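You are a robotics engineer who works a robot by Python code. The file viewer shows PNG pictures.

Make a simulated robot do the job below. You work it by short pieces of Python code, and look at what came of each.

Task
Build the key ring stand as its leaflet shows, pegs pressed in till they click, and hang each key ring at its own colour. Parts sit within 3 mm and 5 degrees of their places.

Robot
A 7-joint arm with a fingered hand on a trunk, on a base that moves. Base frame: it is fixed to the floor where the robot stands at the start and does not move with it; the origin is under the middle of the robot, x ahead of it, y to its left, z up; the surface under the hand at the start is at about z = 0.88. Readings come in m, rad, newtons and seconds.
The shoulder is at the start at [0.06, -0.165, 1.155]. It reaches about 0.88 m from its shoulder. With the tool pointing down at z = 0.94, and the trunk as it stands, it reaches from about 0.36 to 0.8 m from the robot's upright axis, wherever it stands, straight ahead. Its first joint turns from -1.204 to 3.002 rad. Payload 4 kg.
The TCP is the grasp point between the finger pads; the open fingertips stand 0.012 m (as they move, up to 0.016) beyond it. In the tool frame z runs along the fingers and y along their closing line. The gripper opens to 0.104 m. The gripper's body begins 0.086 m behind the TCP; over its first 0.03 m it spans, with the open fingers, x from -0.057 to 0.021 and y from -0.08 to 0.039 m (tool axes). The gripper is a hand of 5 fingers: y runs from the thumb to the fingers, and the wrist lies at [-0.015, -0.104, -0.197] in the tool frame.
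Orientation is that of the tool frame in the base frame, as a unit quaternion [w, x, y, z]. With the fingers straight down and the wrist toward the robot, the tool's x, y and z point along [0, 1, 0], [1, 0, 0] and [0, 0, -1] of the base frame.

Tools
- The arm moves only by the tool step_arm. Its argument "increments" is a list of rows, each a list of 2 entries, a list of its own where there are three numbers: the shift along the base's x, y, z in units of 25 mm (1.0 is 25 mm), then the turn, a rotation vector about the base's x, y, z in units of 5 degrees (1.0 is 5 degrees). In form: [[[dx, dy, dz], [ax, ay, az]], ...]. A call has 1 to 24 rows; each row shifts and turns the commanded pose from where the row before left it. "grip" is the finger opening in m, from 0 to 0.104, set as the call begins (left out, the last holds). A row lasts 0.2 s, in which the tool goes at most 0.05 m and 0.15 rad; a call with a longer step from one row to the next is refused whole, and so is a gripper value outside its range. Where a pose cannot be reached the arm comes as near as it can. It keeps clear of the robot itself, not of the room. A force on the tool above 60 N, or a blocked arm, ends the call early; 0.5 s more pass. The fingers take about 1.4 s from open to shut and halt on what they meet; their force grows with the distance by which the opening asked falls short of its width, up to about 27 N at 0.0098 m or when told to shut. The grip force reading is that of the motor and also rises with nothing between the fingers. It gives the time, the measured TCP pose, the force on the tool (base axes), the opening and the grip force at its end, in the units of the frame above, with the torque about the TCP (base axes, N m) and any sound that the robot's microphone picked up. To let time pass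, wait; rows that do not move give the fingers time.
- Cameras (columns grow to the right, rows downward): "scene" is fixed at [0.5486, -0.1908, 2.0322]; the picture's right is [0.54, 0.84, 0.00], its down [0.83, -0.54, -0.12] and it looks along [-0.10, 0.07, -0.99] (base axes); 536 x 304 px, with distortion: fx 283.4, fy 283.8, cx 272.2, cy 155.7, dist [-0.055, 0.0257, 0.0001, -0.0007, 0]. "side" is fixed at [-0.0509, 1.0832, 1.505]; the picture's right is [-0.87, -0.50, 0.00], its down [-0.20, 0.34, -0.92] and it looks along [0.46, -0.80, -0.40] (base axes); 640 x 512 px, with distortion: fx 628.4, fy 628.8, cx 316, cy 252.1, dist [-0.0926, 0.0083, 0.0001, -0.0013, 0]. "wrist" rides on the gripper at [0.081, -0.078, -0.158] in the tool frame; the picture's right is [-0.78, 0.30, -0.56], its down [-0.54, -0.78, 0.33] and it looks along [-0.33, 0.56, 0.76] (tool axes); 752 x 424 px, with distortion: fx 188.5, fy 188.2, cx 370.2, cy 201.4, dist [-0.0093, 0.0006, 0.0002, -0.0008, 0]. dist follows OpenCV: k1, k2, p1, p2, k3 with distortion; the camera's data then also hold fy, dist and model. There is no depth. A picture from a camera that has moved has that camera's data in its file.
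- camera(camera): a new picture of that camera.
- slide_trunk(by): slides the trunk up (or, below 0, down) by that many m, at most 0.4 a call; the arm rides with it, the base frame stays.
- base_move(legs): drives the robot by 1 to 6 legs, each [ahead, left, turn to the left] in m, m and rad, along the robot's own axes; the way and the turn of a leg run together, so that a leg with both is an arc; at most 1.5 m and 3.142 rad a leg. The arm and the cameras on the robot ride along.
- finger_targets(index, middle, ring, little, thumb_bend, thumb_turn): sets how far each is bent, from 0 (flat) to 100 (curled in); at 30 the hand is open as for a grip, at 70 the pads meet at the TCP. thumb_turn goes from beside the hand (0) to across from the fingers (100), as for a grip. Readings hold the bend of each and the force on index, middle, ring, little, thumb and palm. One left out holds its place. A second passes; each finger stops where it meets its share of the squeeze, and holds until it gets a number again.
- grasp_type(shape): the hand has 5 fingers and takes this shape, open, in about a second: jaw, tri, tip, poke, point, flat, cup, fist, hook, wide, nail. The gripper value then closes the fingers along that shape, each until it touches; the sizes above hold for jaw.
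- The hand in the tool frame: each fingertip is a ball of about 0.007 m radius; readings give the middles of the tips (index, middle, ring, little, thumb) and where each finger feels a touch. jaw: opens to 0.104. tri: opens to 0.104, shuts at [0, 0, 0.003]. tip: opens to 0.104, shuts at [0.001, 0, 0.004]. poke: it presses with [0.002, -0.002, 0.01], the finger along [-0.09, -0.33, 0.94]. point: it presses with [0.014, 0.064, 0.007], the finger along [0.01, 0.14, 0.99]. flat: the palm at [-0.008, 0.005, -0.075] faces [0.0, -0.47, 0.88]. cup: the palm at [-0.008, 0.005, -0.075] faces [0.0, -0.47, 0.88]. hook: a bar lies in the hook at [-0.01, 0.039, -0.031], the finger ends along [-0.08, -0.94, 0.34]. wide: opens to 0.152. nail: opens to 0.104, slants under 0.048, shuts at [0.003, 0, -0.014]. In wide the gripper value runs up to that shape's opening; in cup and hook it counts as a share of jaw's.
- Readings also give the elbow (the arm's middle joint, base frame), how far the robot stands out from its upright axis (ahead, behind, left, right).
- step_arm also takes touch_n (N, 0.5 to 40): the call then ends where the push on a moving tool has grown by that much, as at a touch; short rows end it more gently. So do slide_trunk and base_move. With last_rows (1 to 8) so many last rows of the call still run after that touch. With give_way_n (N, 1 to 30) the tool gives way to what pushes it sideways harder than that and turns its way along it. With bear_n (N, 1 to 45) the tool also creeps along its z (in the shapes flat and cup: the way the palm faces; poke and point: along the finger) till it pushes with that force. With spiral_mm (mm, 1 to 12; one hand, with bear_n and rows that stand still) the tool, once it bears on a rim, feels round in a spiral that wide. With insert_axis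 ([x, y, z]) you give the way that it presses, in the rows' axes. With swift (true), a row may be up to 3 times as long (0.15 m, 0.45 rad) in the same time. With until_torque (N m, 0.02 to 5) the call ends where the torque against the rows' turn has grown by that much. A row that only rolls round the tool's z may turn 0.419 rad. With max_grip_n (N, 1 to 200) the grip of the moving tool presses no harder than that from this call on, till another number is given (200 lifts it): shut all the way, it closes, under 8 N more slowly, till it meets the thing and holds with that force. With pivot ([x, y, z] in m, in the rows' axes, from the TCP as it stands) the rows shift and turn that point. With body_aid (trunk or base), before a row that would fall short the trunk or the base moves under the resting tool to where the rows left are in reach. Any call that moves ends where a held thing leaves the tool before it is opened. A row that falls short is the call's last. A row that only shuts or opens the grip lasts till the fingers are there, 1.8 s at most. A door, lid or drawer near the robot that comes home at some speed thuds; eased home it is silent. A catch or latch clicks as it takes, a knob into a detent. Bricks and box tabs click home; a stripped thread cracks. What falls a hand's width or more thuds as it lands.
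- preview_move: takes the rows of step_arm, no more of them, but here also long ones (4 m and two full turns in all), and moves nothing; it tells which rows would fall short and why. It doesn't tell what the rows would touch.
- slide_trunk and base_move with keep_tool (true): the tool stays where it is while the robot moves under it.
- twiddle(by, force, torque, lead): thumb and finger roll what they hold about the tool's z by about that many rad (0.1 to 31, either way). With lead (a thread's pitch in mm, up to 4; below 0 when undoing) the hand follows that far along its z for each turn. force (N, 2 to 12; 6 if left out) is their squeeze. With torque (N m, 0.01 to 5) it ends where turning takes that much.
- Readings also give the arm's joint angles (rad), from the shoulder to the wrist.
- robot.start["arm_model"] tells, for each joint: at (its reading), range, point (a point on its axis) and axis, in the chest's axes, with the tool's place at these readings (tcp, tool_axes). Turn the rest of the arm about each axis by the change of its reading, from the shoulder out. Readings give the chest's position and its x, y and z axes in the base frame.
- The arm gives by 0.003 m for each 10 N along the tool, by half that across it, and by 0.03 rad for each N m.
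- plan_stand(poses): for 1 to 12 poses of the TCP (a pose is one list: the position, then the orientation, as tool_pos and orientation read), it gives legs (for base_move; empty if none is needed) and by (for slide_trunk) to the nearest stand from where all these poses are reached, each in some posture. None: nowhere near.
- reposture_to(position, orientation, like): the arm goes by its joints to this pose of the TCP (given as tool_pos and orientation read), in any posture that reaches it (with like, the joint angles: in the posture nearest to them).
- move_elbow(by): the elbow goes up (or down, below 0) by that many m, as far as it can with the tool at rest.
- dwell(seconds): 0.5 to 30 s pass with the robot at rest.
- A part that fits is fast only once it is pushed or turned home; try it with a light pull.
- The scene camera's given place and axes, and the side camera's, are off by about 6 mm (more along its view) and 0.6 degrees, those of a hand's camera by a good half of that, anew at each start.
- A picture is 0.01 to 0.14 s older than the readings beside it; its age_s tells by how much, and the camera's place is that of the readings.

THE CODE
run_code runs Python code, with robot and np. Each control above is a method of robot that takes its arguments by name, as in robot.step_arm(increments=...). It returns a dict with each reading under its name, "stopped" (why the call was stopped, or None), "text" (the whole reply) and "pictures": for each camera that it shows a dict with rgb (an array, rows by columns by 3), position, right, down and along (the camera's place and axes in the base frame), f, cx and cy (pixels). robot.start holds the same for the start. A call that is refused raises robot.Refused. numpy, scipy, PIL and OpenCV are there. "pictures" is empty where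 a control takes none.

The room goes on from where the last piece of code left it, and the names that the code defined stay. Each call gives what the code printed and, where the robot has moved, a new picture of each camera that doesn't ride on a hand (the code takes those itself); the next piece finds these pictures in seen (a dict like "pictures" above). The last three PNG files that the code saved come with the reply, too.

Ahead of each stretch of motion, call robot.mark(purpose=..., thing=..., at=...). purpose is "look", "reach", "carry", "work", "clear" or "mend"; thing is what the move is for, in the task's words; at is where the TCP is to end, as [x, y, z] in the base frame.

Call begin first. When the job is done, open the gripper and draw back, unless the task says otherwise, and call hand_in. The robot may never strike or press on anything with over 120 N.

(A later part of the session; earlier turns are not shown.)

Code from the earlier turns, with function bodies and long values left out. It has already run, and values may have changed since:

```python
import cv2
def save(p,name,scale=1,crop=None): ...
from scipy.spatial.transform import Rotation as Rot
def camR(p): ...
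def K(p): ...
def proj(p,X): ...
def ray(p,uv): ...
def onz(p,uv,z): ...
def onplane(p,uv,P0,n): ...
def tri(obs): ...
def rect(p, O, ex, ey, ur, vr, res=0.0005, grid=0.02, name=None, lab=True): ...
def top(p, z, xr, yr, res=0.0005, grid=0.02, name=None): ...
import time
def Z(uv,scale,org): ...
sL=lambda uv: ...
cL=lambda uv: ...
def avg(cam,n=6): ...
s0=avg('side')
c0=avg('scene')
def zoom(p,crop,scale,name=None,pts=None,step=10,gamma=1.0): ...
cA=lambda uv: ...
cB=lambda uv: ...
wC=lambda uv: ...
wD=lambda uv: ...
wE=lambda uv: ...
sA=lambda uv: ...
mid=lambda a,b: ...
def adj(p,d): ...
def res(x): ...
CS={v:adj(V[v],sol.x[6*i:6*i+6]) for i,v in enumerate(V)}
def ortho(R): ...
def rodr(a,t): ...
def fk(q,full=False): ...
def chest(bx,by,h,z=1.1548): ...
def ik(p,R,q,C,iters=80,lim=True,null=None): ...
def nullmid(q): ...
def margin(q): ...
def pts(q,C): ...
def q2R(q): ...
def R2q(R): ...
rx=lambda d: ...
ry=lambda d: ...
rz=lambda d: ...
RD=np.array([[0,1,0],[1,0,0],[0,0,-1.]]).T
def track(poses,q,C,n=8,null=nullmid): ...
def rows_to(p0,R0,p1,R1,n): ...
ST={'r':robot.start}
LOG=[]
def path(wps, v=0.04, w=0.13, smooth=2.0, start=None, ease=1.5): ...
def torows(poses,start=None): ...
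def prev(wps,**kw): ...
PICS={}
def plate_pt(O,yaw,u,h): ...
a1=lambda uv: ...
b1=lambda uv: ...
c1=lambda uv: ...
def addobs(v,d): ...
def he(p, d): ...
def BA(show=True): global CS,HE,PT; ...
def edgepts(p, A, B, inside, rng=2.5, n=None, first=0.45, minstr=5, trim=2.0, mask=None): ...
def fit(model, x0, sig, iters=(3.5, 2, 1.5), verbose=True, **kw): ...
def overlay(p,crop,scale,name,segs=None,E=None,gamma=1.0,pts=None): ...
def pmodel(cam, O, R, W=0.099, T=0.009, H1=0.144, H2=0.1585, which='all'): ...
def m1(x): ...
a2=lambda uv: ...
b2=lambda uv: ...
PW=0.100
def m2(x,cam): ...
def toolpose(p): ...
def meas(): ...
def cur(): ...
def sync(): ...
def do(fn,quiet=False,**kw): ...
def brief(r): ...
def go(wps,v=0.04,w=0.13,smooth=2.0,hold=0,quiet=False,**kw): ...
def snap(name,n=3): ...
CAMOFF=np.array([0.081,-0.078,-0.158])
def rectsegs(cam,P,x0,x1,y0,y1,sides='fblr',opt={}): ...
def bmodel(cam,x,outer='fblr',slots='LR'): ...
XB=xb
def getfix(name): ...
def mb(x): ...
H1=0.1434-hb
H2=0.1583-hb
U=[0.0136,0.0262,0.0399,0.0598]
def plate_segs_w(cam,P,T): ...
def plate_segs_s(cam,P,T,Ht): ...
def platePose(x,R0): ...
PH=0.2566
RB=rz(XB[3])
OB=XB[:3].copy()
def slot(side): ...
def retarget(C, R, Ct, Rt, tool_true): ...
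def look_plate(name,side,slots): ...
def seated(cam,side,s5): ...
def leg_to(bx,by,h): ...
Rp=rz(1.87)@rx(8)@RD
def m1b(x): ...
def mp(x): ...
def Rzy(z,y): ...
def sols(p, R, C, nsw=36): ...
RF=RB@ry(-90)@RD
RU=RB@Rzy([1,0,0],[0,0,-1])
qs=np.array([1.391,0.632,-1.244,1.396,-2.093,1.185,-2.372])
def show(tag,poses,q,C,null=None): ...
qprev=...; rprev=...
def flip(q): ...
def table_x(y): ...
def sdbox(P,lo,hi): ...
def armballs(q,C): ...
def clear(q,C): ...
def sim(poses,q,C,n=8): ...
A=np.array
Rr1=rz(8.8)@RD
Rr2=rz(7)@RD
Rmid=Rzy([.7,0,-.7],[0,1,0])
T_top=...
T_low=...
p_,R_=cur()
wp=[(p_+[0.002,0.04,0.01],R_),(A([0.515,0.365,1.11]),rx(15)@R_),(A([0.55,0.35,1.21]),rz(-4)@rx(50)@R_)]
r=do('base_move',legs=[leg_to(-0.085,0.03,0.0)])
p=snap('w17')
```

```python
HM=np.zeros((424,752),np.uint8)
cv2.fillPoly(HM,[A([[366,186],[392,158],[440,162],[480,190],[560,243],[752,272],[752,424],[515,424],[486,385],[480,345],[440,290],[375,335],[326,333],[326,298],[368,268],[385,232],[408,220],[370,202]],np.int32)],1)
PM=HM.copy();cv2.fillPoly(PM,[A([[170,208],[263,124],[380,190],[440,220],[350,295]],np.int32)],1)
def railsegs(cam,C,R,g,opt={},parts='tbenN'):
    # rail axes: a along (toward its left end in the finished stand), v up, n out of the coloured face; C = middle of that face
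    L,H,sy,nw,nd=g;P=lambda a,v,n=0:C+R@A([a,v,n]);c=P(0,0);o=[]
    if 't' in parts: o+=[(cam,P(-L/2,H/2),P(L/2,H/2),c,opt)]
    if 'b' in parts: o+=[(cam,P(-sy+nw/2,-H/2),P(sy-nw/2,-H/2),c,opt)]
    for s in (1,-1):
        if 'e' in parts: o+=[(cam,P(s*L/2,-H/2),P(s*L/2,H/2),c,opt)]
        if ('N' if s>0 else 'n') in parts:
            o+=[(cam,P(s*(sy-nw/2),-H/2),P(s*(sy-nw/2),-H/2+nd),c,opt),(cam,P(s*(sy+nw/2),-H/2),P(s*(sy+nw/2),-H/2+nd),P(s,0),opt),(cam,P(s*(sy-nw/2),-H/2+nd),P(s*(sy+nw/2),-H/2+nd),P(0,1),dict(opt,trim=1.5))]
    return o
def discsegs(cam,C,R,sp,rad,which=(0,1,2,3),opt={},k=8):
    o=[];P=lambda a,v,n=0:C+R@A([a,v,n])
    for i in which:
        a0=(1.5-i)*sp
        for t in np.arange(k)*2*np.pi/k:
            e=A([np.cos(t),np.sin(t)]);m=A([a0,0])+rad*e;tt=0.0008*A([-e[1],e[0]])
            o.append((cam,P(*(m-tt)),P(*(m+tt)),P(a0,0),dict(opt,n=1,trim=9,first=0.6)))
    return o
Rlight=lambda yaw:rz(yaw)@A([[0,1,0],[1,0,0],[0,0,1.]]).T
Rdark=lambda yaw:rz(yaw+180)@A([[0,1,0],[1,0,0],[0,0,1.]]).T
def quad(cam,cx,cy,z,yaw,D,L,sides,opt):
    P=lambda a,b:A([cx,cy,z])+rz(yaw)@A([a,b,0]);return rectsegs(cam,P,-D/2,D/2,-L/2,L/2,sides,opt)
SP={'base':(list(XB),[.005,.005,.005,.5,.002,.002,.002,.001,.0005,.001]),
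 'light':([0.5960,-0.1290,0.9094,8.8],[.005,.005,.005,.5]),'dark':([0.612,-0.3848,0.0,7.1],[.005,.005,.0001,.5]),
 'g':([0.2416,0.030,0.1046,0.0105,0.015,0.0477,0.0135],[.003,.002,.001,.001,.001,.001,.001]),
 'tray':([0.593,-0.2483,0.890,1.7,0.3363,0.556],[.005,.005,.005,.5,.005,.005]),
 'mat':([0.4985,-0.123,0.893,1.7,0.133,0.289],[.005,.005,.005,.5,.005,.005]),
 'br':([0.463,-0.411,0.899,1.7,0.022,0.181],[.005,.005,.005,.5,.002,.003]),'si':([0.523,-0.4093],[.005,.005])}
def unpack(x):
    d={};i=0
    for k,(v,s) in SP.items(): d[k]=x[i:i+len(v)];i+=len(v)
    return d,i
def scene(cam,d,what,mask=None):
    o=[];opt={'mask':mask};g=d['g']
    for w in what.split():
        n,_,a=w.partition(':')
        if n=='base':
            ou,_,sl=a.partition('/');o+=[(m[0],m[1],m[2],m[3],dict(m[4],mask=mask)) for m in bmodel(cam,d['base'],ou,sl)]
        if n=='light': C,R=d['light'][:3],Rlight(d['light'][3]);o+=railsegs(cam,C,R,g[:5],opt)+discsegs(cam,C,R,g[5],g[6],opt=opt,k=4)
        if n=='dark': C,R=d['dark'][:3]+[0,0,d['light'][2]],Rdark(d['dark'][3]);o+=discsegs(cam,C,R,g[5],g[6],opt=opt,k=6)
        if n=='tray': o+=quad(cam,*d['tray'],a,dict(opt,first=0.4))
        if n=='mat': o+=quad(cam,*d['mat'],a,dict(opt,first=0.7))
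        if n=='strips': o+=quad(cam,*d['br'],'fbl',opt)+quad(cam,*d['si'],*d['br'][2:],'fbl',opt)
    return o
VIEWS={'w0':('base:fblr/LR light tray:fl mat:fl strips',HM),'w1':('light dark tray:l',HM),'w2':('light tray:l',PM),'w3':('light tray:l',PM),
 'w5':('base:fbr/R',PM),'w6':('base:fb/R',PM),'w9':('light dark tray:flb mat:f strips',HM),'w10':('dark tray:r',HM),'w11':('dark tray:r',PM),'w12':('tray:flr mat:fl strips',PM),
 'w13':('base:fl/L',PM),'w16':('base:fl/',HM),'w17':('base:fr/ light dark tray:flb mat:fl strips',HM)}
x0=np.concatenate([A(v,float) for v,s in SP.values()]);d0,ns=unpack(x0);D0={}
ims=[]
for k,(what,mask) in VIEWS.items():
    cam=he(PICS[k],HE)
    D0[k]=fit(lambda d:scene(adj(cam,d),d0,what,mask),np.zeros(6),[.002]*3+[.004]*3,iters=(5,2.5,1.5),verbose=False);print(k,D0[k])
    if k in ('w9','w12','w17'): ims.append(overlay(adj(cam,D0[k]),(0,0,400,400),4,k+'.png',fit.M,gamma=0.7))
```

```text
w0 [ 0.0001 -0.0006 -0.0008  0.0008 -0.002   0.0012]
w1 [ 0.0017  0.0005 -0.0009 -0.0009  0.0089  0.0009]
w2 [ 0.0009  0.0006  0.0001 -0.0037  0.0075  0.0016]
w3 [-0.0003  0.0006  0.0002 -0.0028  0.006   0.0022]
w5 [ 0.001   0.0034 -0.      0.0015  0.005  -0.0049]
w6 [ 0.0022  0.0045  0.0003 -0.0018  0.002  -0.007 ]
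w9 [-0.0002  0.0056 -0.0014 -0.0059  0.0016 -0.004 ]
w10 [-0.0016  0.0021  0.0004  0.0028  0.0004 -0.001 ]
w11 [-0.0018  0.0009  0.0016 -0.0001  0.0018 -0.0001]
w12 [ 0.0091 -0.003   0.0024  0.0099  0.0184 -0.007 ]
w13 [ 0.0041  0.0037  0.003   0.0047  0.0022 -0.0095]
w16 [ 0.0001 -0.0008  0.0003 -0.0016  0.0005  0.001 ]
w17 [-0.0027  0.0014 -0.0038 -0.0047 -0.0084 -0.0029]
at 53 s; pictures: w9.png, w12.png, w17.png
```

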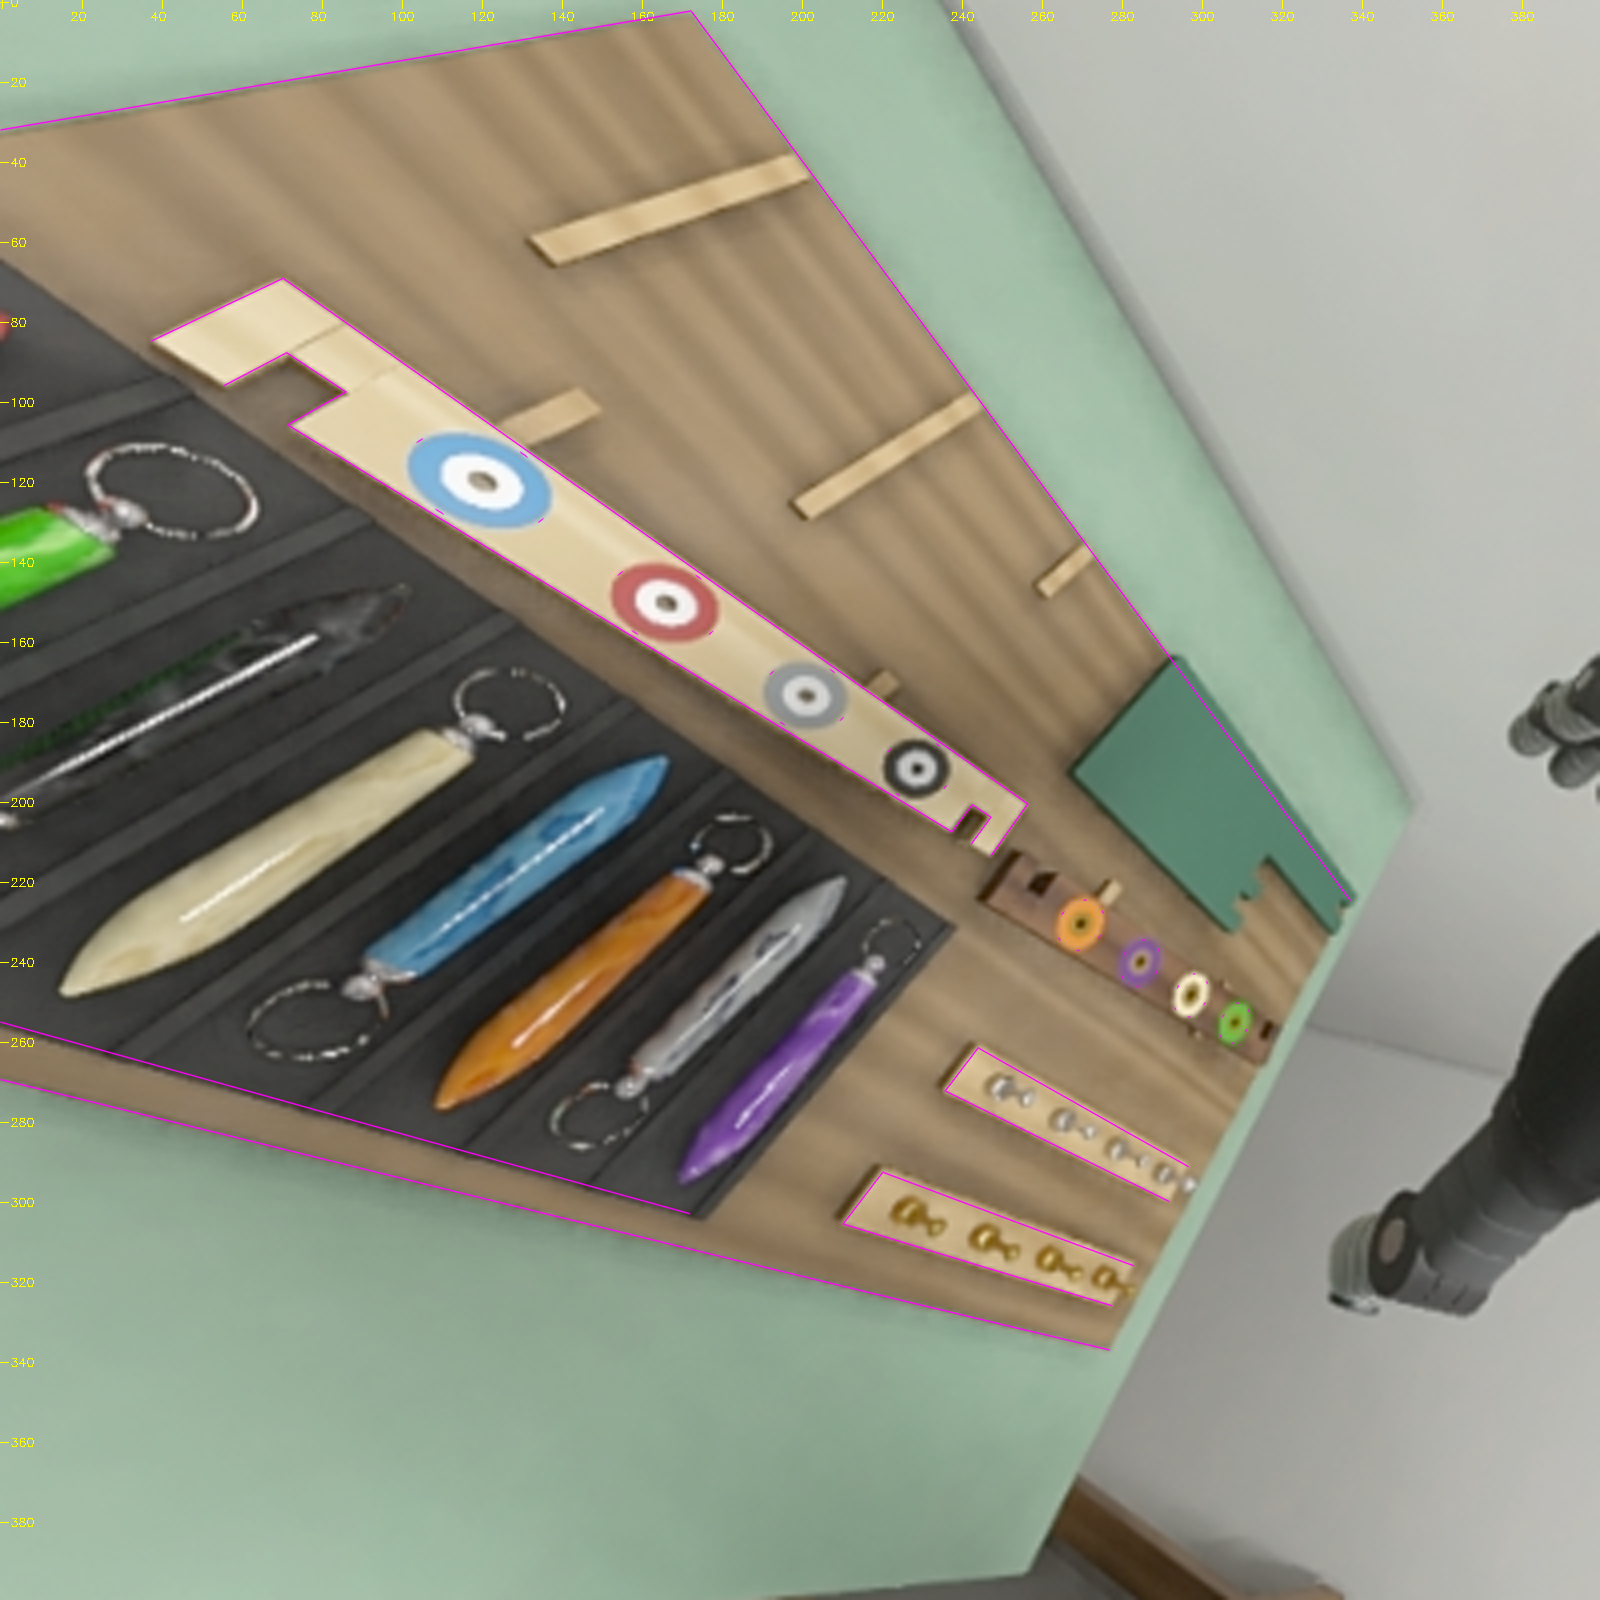

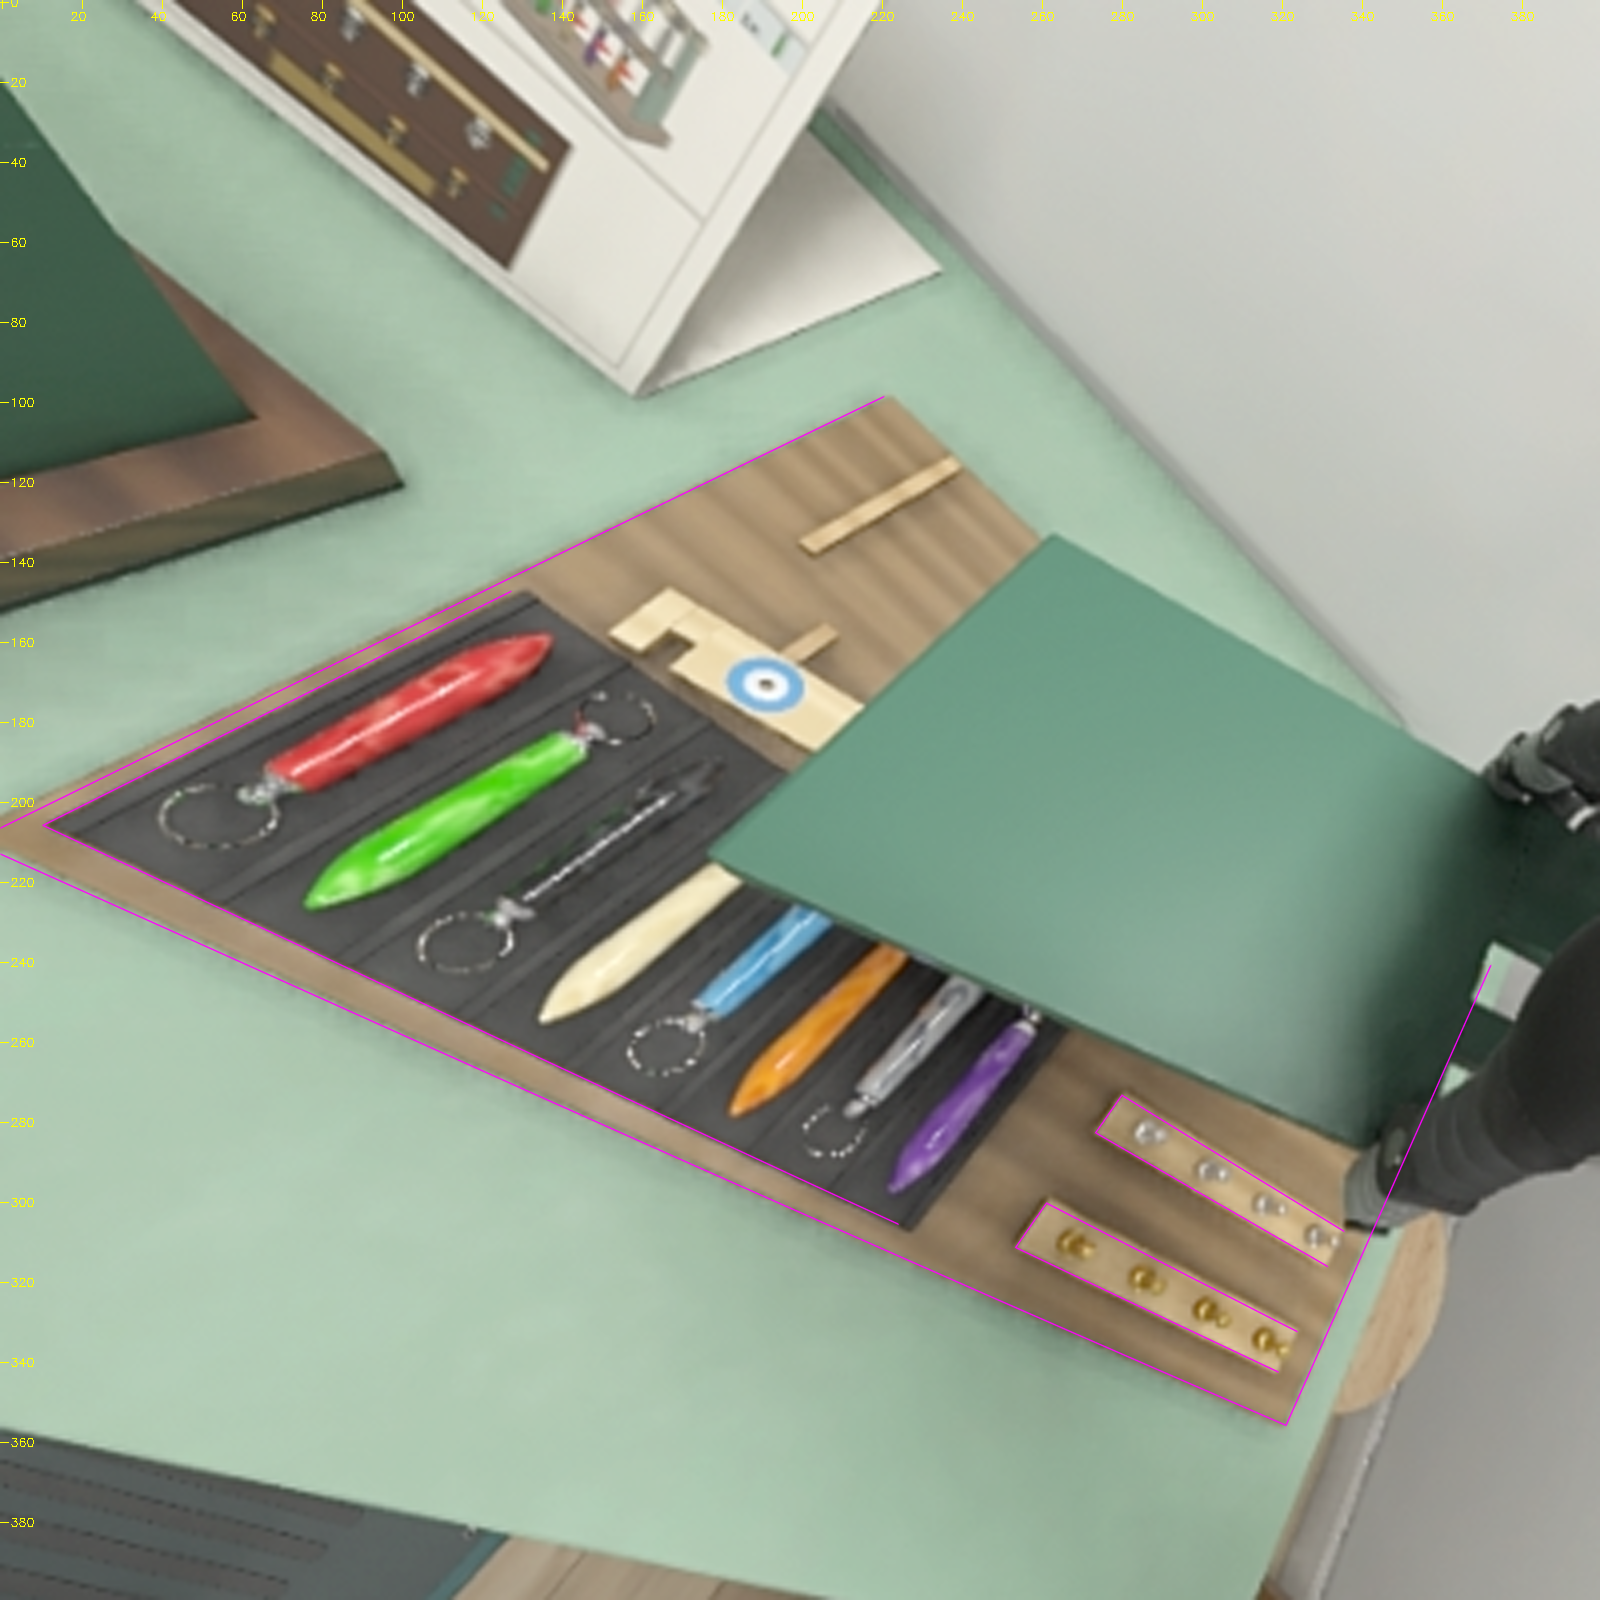

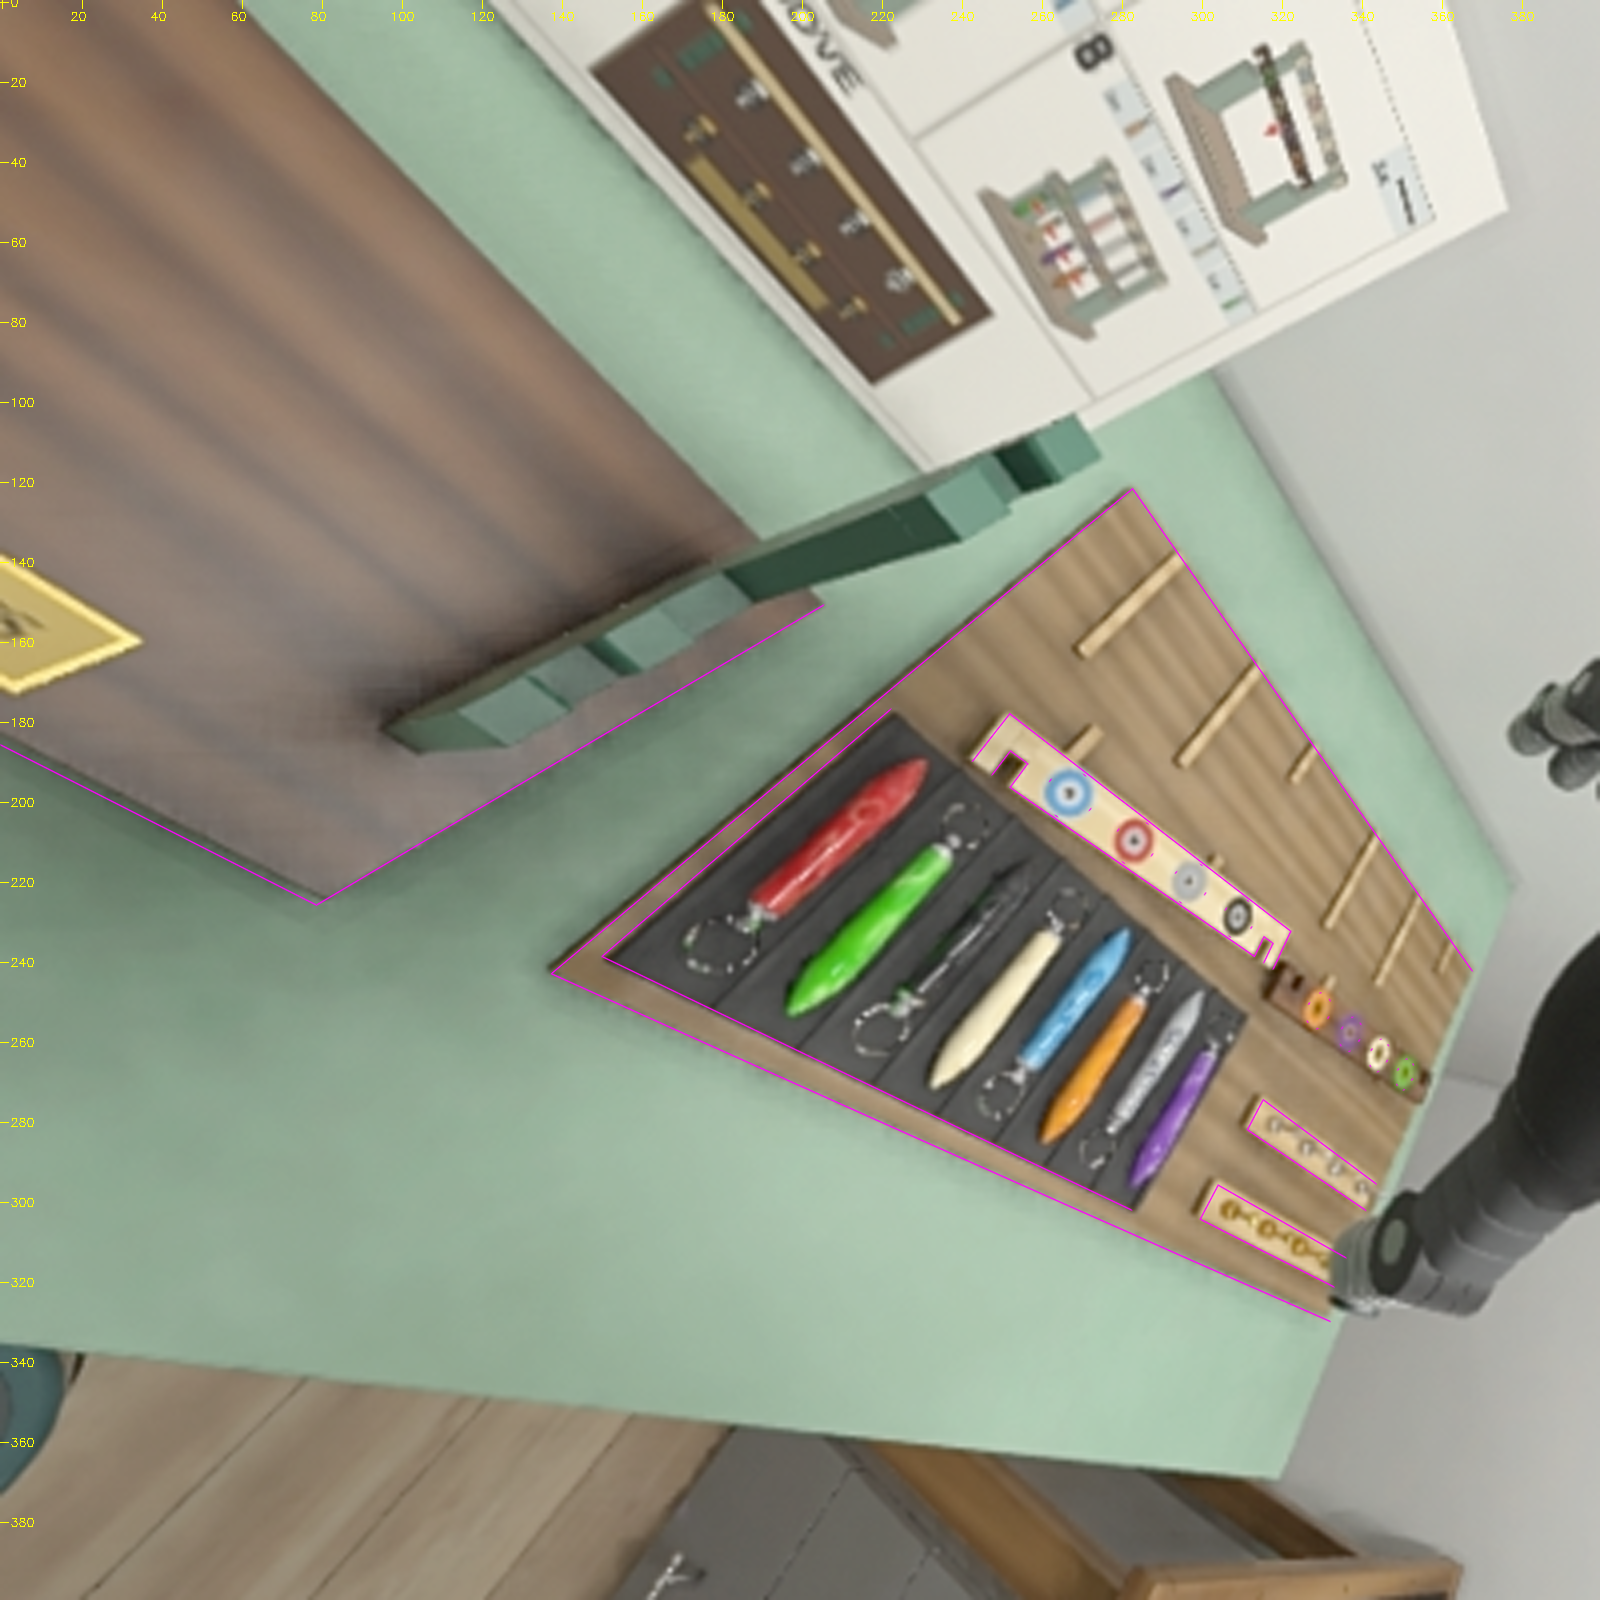

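```python
VIEWS={k:(' '.join(w for w in v[0].split() if not w.startswith('mat')),v[1]) for k,v in VIEWS.items()}
VIEWS['w17']=('base:r/ light dark tray:flb strips',HM);VIEWS['w12']=('tray:fl strips light',PM);D0['w12']=D0['w9']*0.6
VIEWS['s']=('base:fbl/LR light dark strips',None);VIEWS['c']=('base:bl/L dark strips tray:r',None)
def gfit(xs,HE,Dv,iters=(2.5,1.5,1.2)):
    ks=list(VIEWS);sig_s=np.concatenate([A(s,float) for v,s in SP.values()]);xs0=np.concatenate([A(v,float) for v,s in SP.values()])
    sig=np.r_[sig_s,[.003]*3+[.005]*3,np.concatenate([[.006]*3+[.008]*3 if k in 'sc' else [.001]*3+[.002]*3 for k in ks])]
    mu=np.r_[xs0,np.zeros(6+6*len(ks))];x=np.r_[xs,HE,np.concatenate([Dv[k] for k in ks])];ns=len(xs)
    base={'s':s0,'c':c0}
    def cam(x,i): k=ks[i];return adj(base[k] if k in 'sc' else he(PICS[k],x[ns:ns+6]),x[ns+6+6*i:ns+12+6*i])
    for rng in iters:
        d=unpack(x)[0];E=[]
        for i,k in enumerate(ks):
            M=scene(cam(x,i),d,*VIEWS[k]);es=[(j,)+e for j,m in enumerate(M) for e in edgepts(m[0],m[1],m[2],m[3],rng,**m[4])]
            E.append([A([e[j] for e in es]) for j in range(4)])
        def X3(x):
            d=unpack(x)[0];out=[]
            for i,k in enumerate(ks):
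                M=scene(None,d,*VIEWS[k]);a=A([m[1] for m in M])[E[i][0]];b=A([m[2] for m in M])[E[i][0]];out.append(a+E[i][1][:,None]*(b-a))
            return out
        def R_(x,X): return [((proj(cam(x,i),X[i])-E[i][2])*E[i][3]).sum(1) for i in range(len(ks))]
        for it in range(4):
            X=X3(x);r=np.concatenate(R_(x,X));J=np.zeros((len(r),len(x)))
            for j in range(len(x)):
                y=x.copy();y[j]+=sig[j]*1e-3;J[:,j]=(np.concatenate(R_(y,X3(y) if j<ns else X))-r)/1e-3
            w=1/(0.6**2)/(1+(r/0.3)**2)
            Hs=J.T@(J*w[:,None])+np.eye(len(x));x=x-sig*np.linalg.solve(Hs,J.T@(w*r)+(x-mu)/sig)
    sd=np.sqrt(np.diag(np.linalg.inv(Hs)))*sig
    rr=R_(x,X3(x))
    for i,k in enumerate(ks): print(k,x[ns+6+6*i:ns+12+6*i],len(rr[i]),np.round(np.median(np.abs(rr[i])),2))
    print('HE',x[ns:ns+6],sd[ns:ns+6])
    for k,v in unpack(x)[0].items(): print(k,v,unpack(sd)[0][k])
    return x[:ns],x[ns:ns+6],{k:x[ns+6+6*i:ns+12+6*i] for i,k in enumerate(ks)},{k:cam(x,i) for i,k in enumerate(ks)}
D0['s']=A([0.0003,0.0047,0.002,0.0016,0.0035,-0.0047]);D0['c']=A([0,-0.0006,0.0105,0.0068,-0.0067,0.0064])
t=time.time();xs,HE2,Dv,CV=gfit(x0,HE,D0);print(time.time()-t)
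```

```text
w0 [ 0.0004 -0.0004 -0.0001  0.0004 -0.0013 -0.0001] 471 0.11
w1 [ 0.0003  0.0002 -0.0008  0.0013 -0.0001  0.0001] 191 0.07
w2 [ 0.0002 -0.0003  0.      0.001  -0.0004 -0.0003] 220 0.07
w3 [-0.0008  0.      0.0002  0.0001  0.0007  0.0006] 183 0.08
w5 [-0.001   0.0001 -0.0007  0.0004  0.0015 -0.    ] 142 0.07
w6 [ 0.0003  0.0006 -0.0001  0.0002 -0.0008 -0.0003] 71 0.1
w9 [ 0.0001  0.0013  0.0002 -0.0002  0.001   0.0004] 320 0.09
w10 [ 0.      0.001  -0.0006  0.0015 -0.     -0.0003] 36 0.06
w11 [-0.0005 -0.0004  0.0005 -0.0008  0.0002 -0.0002] 35 0.1
w12 [ 0.     -0.     -0.0006  0.0001  0.0001  0.0011] 208 0.08
w13 [ 0.001  -0.0001  0.0007 -0.0004 -0.002  -0.0015] 158 0.08
w16 [ 0.0004 -0.0009  0.0003 -0.0017 -0.0005  0.0007] 62 0.1
w17 [-0.0003 -0.0004  0.0004 -0.0023  0.0003  0.    ] 308 0.11
s [-0.0027  0.0004  0.0014  0.0011  0.0027 -0.0027] 292 0.07
c [ 0.002  -0.0011  0.014   0.0056 -0.0048  0.0102] 165 0.08
HE [ 0.001   0.0012  0.0018 -0.0008 -0.0008 -0.0059] [0.0009 0.0013 0.001  0.0013 0.0011 0.0011]
base [ 0.491   0.2038  0.9138 -2.2789  0.1597  0.2593  0.012   0.1006  0.0105  0.1048] [0.0016 0.0006 0.0006 0.0754 0.0003 0.0005 0.0002 0.0003 0.0001 0.0002]
light [ 0.596  -0.1318  0.9096  8.9493] [0.0015 0.0007 0.0007 0.0709]
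dark [ 0.6132 -0.3889  0.      7.3087] [0.0016 0.0009 0.0001 0.1255]
g [0.2436 0.0303 0.105  0.0108 0.0151 0.048  0.0135] [0.0005 0.0001 0.0002 0.0001 0.0001 0.0001 0.0001]
tray [ 0.5929 -0.2514  0.891   1.9824  0.3395  0.5581] [0.0016 0.0008 0.0008 0.0715 0.0007 0.001 ]
mat [ 0.4985 -0.123   0.893   1.7     0.133   0.289 ] [0.005 0.005 0.005 0.5   0.005 0.005]
br [ 0.464  -0.4141  0.8997  2.026   0.024   0.18  ] [0.0016 0.0016 0.0009 0.105  0.0002 0.0028]
si [ 0.5242 -0.4118] [0.0016 0.0016]
41.23456287384033
at 53 s; pictures: none, as the robot has not moved
```

```python
HE=HE2;SC=unpack(xs)[0];XB=SC['base'].copy();RB=rz(XB[3]);OB=XB[:3].copy();CS['s']=CV['s'];CS['c']=CV['c'];RG=SC['g'].copy()
RF=RB@ry(-90)@RD;RU=RB@Rzy([1,0,0],[0,0,-1]);RH=RB@Rzy([1,0,0],[0,-1,0])
def curC():
    r=ST['r'];return A(r['chest position']),ortho(A(r['chest axes']).T)
def curq(): return A(ST['r']['joint angles'])
C=curC();Rr1=rz(SC['light'][3])@RD
G3=SC['light'][:3]+rz(SC['light'][3])@[0,0.008,0]+[0,0,-0.002]
for z in (1.0,1.08,1.15):
    qt,e=ik(A([G3[0]-0.01,G3[1],z]),Rr1,A([1.5,0.75,-1.4,1.45,1.1,-1.2,0.6]),C);print(z,np.round(qt,2),e)
    for s in np.linspace(0,1,9):
        q=curq()+(qt-curq())*s;a,b=fk(q);print('   ',np.round(C[0]+C[1]@a,3),np.round(clear(q,C),3))
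```

```text
1.0 [ 1.51  0.76 -1.36  1.51  1.15 -1.2   0.62] 5.375701719594231e-06
    [ 0.506 -0.025  1.21 ] [0.368 0.161 0.235]
    [0.485 0.085 1.165] [0.354 0.136 0.24 ]
    [0.465 0.175 1.204] [0.332 0.123 0.247]
    [0.491 0.2   1.289] [0.304 0.126 0.254]
    [0.566 0.151 1.347] [0.276 0.132 0.262]
    [0.65  0.057 1.326] [0.249 0.137 0.271]
    [ 0.693 -0.038  1.23 ] [0.225 0.12  0.279]
    [ 0.669 -0.1    1.103] [0.203 0.11  0.285]
    [ 0.585 -0.124  1.   ] [0.185 0.118 0.291]
1.08 [ 1.64  0.73 -1.31  1.45  1.24 -1.33  0.57] 1.0434135120492636e-06
    [ 0.506 -0.025  1.21 ] [0.368 0.161 0.235]
    [0.485 0.091 1.177] [0.357 0.145 0.24 ]
    [0.464 0.184 1.233] [0.343 0.145 0.246]
    [0.489 0.204 1.336] [0.319 0.16  0.253]
    [0.564 0.144 1.409] [0.296 0.175 0.26 ]
    [0.649 0.041 1.395] [0.274 0.168 0.267]
    [ 0.693 -0.055  1.301] [0.253 0.138 0.275]
    [ 0.668 -0.109  1.176] [0.234 0.13  0.282]
    [ 0.585 -0.124  1.08 ] [0.217 0.145 0.29 ]
1.15 [ 1.76  0.67 -1.28  1.35  1.31 -1.43  0.5 ] 1.0256033629349498e-05
    [ 0.506 -0.025  1.21 ] [0.368 0.161 0.235]
    [0.486 0.097 1.188] [0.359 0.155 0.24 ]
    [0.466 0.192 1.26 ] [0.35  0.165 0.246]
    [0.49  0.207 1.379] [0.334 0.191 0.252]
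    [0.564 0.137 1.463] [0.316 0.204 0.258]
    [0.648 0.025 1.456] [0.298 0.205 0.265]
    [ 0.692 -0.071  1.363] [0.281 0.171 0.272]
    [ 0.668 -0.119  1.24 ] [0.264 0.169 0.28 ]
    [ 0.585 -0.124  1.15 ] [0.249 0.192 0.287]
at 53 s; pictures: none, as the robot has not moved
```

```python
p_,R_=cur()
for pm_,Rm_ in [(A([0.56,-0.125,1.21]),R_),(A([0.58,-0.125,1.2]),ry(-20)@rx(20)@R_)]:
    q1=sim([(p_,R_),(pm_,Rm_)],curq(),C)[0][-1];print(np.round(q1,2))
    qt,e=ik(A([G3[0]-0.005,G3[1],1.02]),Rr1,A([1.5,0.75,-1.4,1.45,1.1,-1.2,0.6]),C)
    for s in np.linspace(0,1,11):
        q=q1+(qt-q1)*s;a,b=fk(q);tips=C[0]+(a+A(ST['r']['fingertips'])@b.T)@C[1].T
        print('   ',np.round(C[0]+C[1]@a,3),np.round(clear(q,C),3),'tips to stand',np.round(sdbox((tips-OB)@RB,[-0.04,-0.12,0],[0.062,0.12,0.232]).min(),3))
```

```text
[ 2.19  0.47 -1.83  1.35 -1.81  1.56 -2.62]
    [ 0.56  -0.125  1.21 ] [0.361 0.155 0.257] tips to stand 0.219
    [ 0.557 -0.023  1.173] [0.349 0.174 0.26 ] tips to stand 0.117
    [0.544 0.069 1.191] [0.33  0.152 0.263] tips to stand 0.065
    [0.544 0.122 1.252] [0.311 0.146 0.266] tips to stand 0.057
    [0.57  0.123 1.32 ] [0.292 0.151 0.27 ] tips to stand 0.097
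    [0.619 0.076 1.36 ] [0.273 0.16  0.274] tips to stand 0.157
    [0.671 0.005 1.347] [0.255 0.168 0.278] tips to stand 0.206
    [ 0.705 -0.064  1.283] [0.238 0.17  0.282] tips to stand 0.229
    [ 0.703 -0.11   1.188] [0.221 0.141 0.286] tips to stand 0.235
    [ 0.662 -0.128  1.092] [0.206 0.122 0.289] tips to stand 0.238
    [ 0.59  -0.124  1.02 ] [0.192 0.121 0.292] tips to stand 0.218
[ 2.13  0.74 -1.76  1.65 -2.02  1.21 -2.28]
    [ 0.58  -0.125  1.2  ] [0.335 0.175 0.26 ] tips to stand 0.217
    [ 0.562 -0.03   1.186] [0.321 0.194 0.263] tips to stand 0.117
    [0.543 0.044 1.219] [0.307 0.176 0.266] tips to stand 0.09
    [0.541 0.077 1.281] [0.292 0.171 0.269] tips to stand 0.079
    [0.566 0.064 1.34 ] [0.278 0.175 0.272] tips to stand 0.117
    [0.612 0.015 1.367] [0.263 0.183 0.276] tips to stand 0.172
    [ 0.66  -0.049  1.346] [0.248 0.19  0.28 ] tips to stand 0.217
    [ 0.692 -0.105  1.278] [0.234 0.189 0.283] tips to stand 0.241
    [ 0.691 -0.138  1.184] [0.22  0.154 0.286] tips to stand 0.247
    [ 0.655 -0.142  1.09 ] [0.206 0.129 0.289] tips to stand 0.246
    [ 0.59  -0.124  1.02 ] [0.192 0.121 0.292] tips to stand 0.218
at 53 s; pictures: none, as the robot has not moved
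```

```python
r=go([(A([0.58,-0.135,1.2]),ry(-20)@rx(20)@R_)],grip=0.044)
pt=A([G3[0]-0.005,G3[1],1.03]);qt,e=ik(pt,Rr1,A([1.5,0.75,-1.4,1.45,1.1,-1.2,0.6]),C)
try:
    r=do('reposture_to',position=pt.tolist(),orientation=R2q(Rr1),like=qt.tolist())
except robot.Refused as ex: print('refused',ex)
print(cur())
```

```text
t 54.6 | stopped None | tool_pos [0.5807, -0.1368, 1.1979] | ft_force [0.1, 0.3, -0.4] | moment [-0.01, -0.04, -0.03] | width 0.0452 | grip_force 5.7 | finger forces [0.0, 0.1, 0.1, 0.1, 0.0, 0.0] | joint angles [2.122, 0.756, -1.754, 1.651, -2.03, 1.213, -2.295] | elbow [0.1987, -0.3527, 1.2916]
   err mm [-0.5 -1.8  1.6] deg [-0.36 -0.    0.16]
t 60.4 | stopped None | tool_pos [0.5907, -0.1241, 1.0297] | ft_force [-0.1, -0.4, -0.2] | moment [0.01, 0.01, 0.0] | width 0.044 | grip_force 0.0 | finger forces [0.1, 0.0, 0.0, 0.0, 0.0, 0.1] | joint angles [1.532, 0.731, -1.285, 1.482, 1.166, -1.279, 0.588] | elbow [0.2422, -0.3489, 1.1471]
(array([ 0.5891, -0.1248,  1.033 ]), array([[-0.1582,  0.9874,  0.0012],
       [ 0.9874,  0.1582,  0.0059],
       [ 0.0056,  0.0022, -1.    ]]))
at 60 s; pictures: scene, side
```

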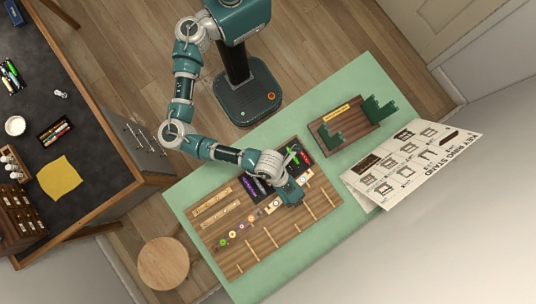

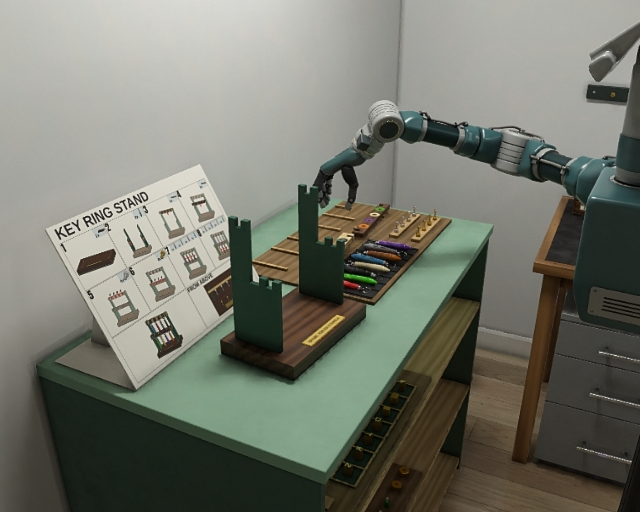

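```python
p=snap('w18');cam=he(p,HE);print(ST['r']['fingertips'])
d=fit(lambda d:scene(adj(cam,d),SC,'base:br/ light tray:lb',HM),np.zeros(6),[.002]*3+[.003]*3,iters=(5,2.5,1.5),verbose=False);print(d)
cam18=adj(cam,d);overlay(cam18,(0,0,480,424),3,'a.png',fit.M,gamma=0.7)
# both sides as they stand, from the side camera and the passing wrist views
def stand_pose(side,x):
    # x: tilt about the base's x, tilt about its y, shift x, shift y
    R=RB@Rot.from_rotvec([x[0],x[1],0]).as_matrix();O=slot(side)+RB@[x[2],x[3],-SD]
    return lambda u,h,n=0:O+R@A([u-0.05,n,h])   # n from the mid plane
SD=0.0248
def stand_segs(cam,P,T,Ht,face=1):
    n=face*T/2;o={'first':0.7};c=P(0.08,0.1,0)
    return [(cam,P(PW,0.03,n),P(PW,Ht,n),c,o),(cam,P(U[3],H1+0.01,-n),P(U[3],Ht,-n),P(1,0.2,-n),o),(cam,P(0,0.03,-n),P(0,H2,-n),P(1,0.1,-n),o)]
s5=getfix('s')
def ms(x):
    o=[]
    for side,xx in ((1,x[:4]),(-1,x[4:8])):
        P=stand_pose(side,xx);o+=stand_segs(s5,P,0.0099,PH)
    return o
x=fit(ms,np.zeros(8),[.01,.0005,.0003,.0003]*2,iters=(2,1.5));overlay(s5,(210,170,380,370),7,'b.png',fit.M,gamma=0.6)
```

```text
[[0.0054, 0.0291, 0.0034], [-0.0112, 0.0287, 0.0045], [-0.0268, 0.0299, 0.0], [-0.0418, 0.0313, -0.0125], [0.0, -0.03, 0.0034]]
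[ 0.0003  0.0015  0.0022 -0.0047  0.0067 -0.0009]
x [ 0.0006  0.0001  0.0002 -0.0003 -0.0004  0.0001 -0.0001 -0.0002]
sd [0.0019 0.0005 0.0003 0.0004 0.0023 0.0005 0.0002 0.0004]
res [(38, 0.29, 0.08), (18, 0.25, 0.04), (22, 0.2, 0.11), (35, 0.15, 0.09), (15, 0.21, 0.06), (19, 0.23, 0.24)]
at 60 s; pictures: a.png, b.png
```

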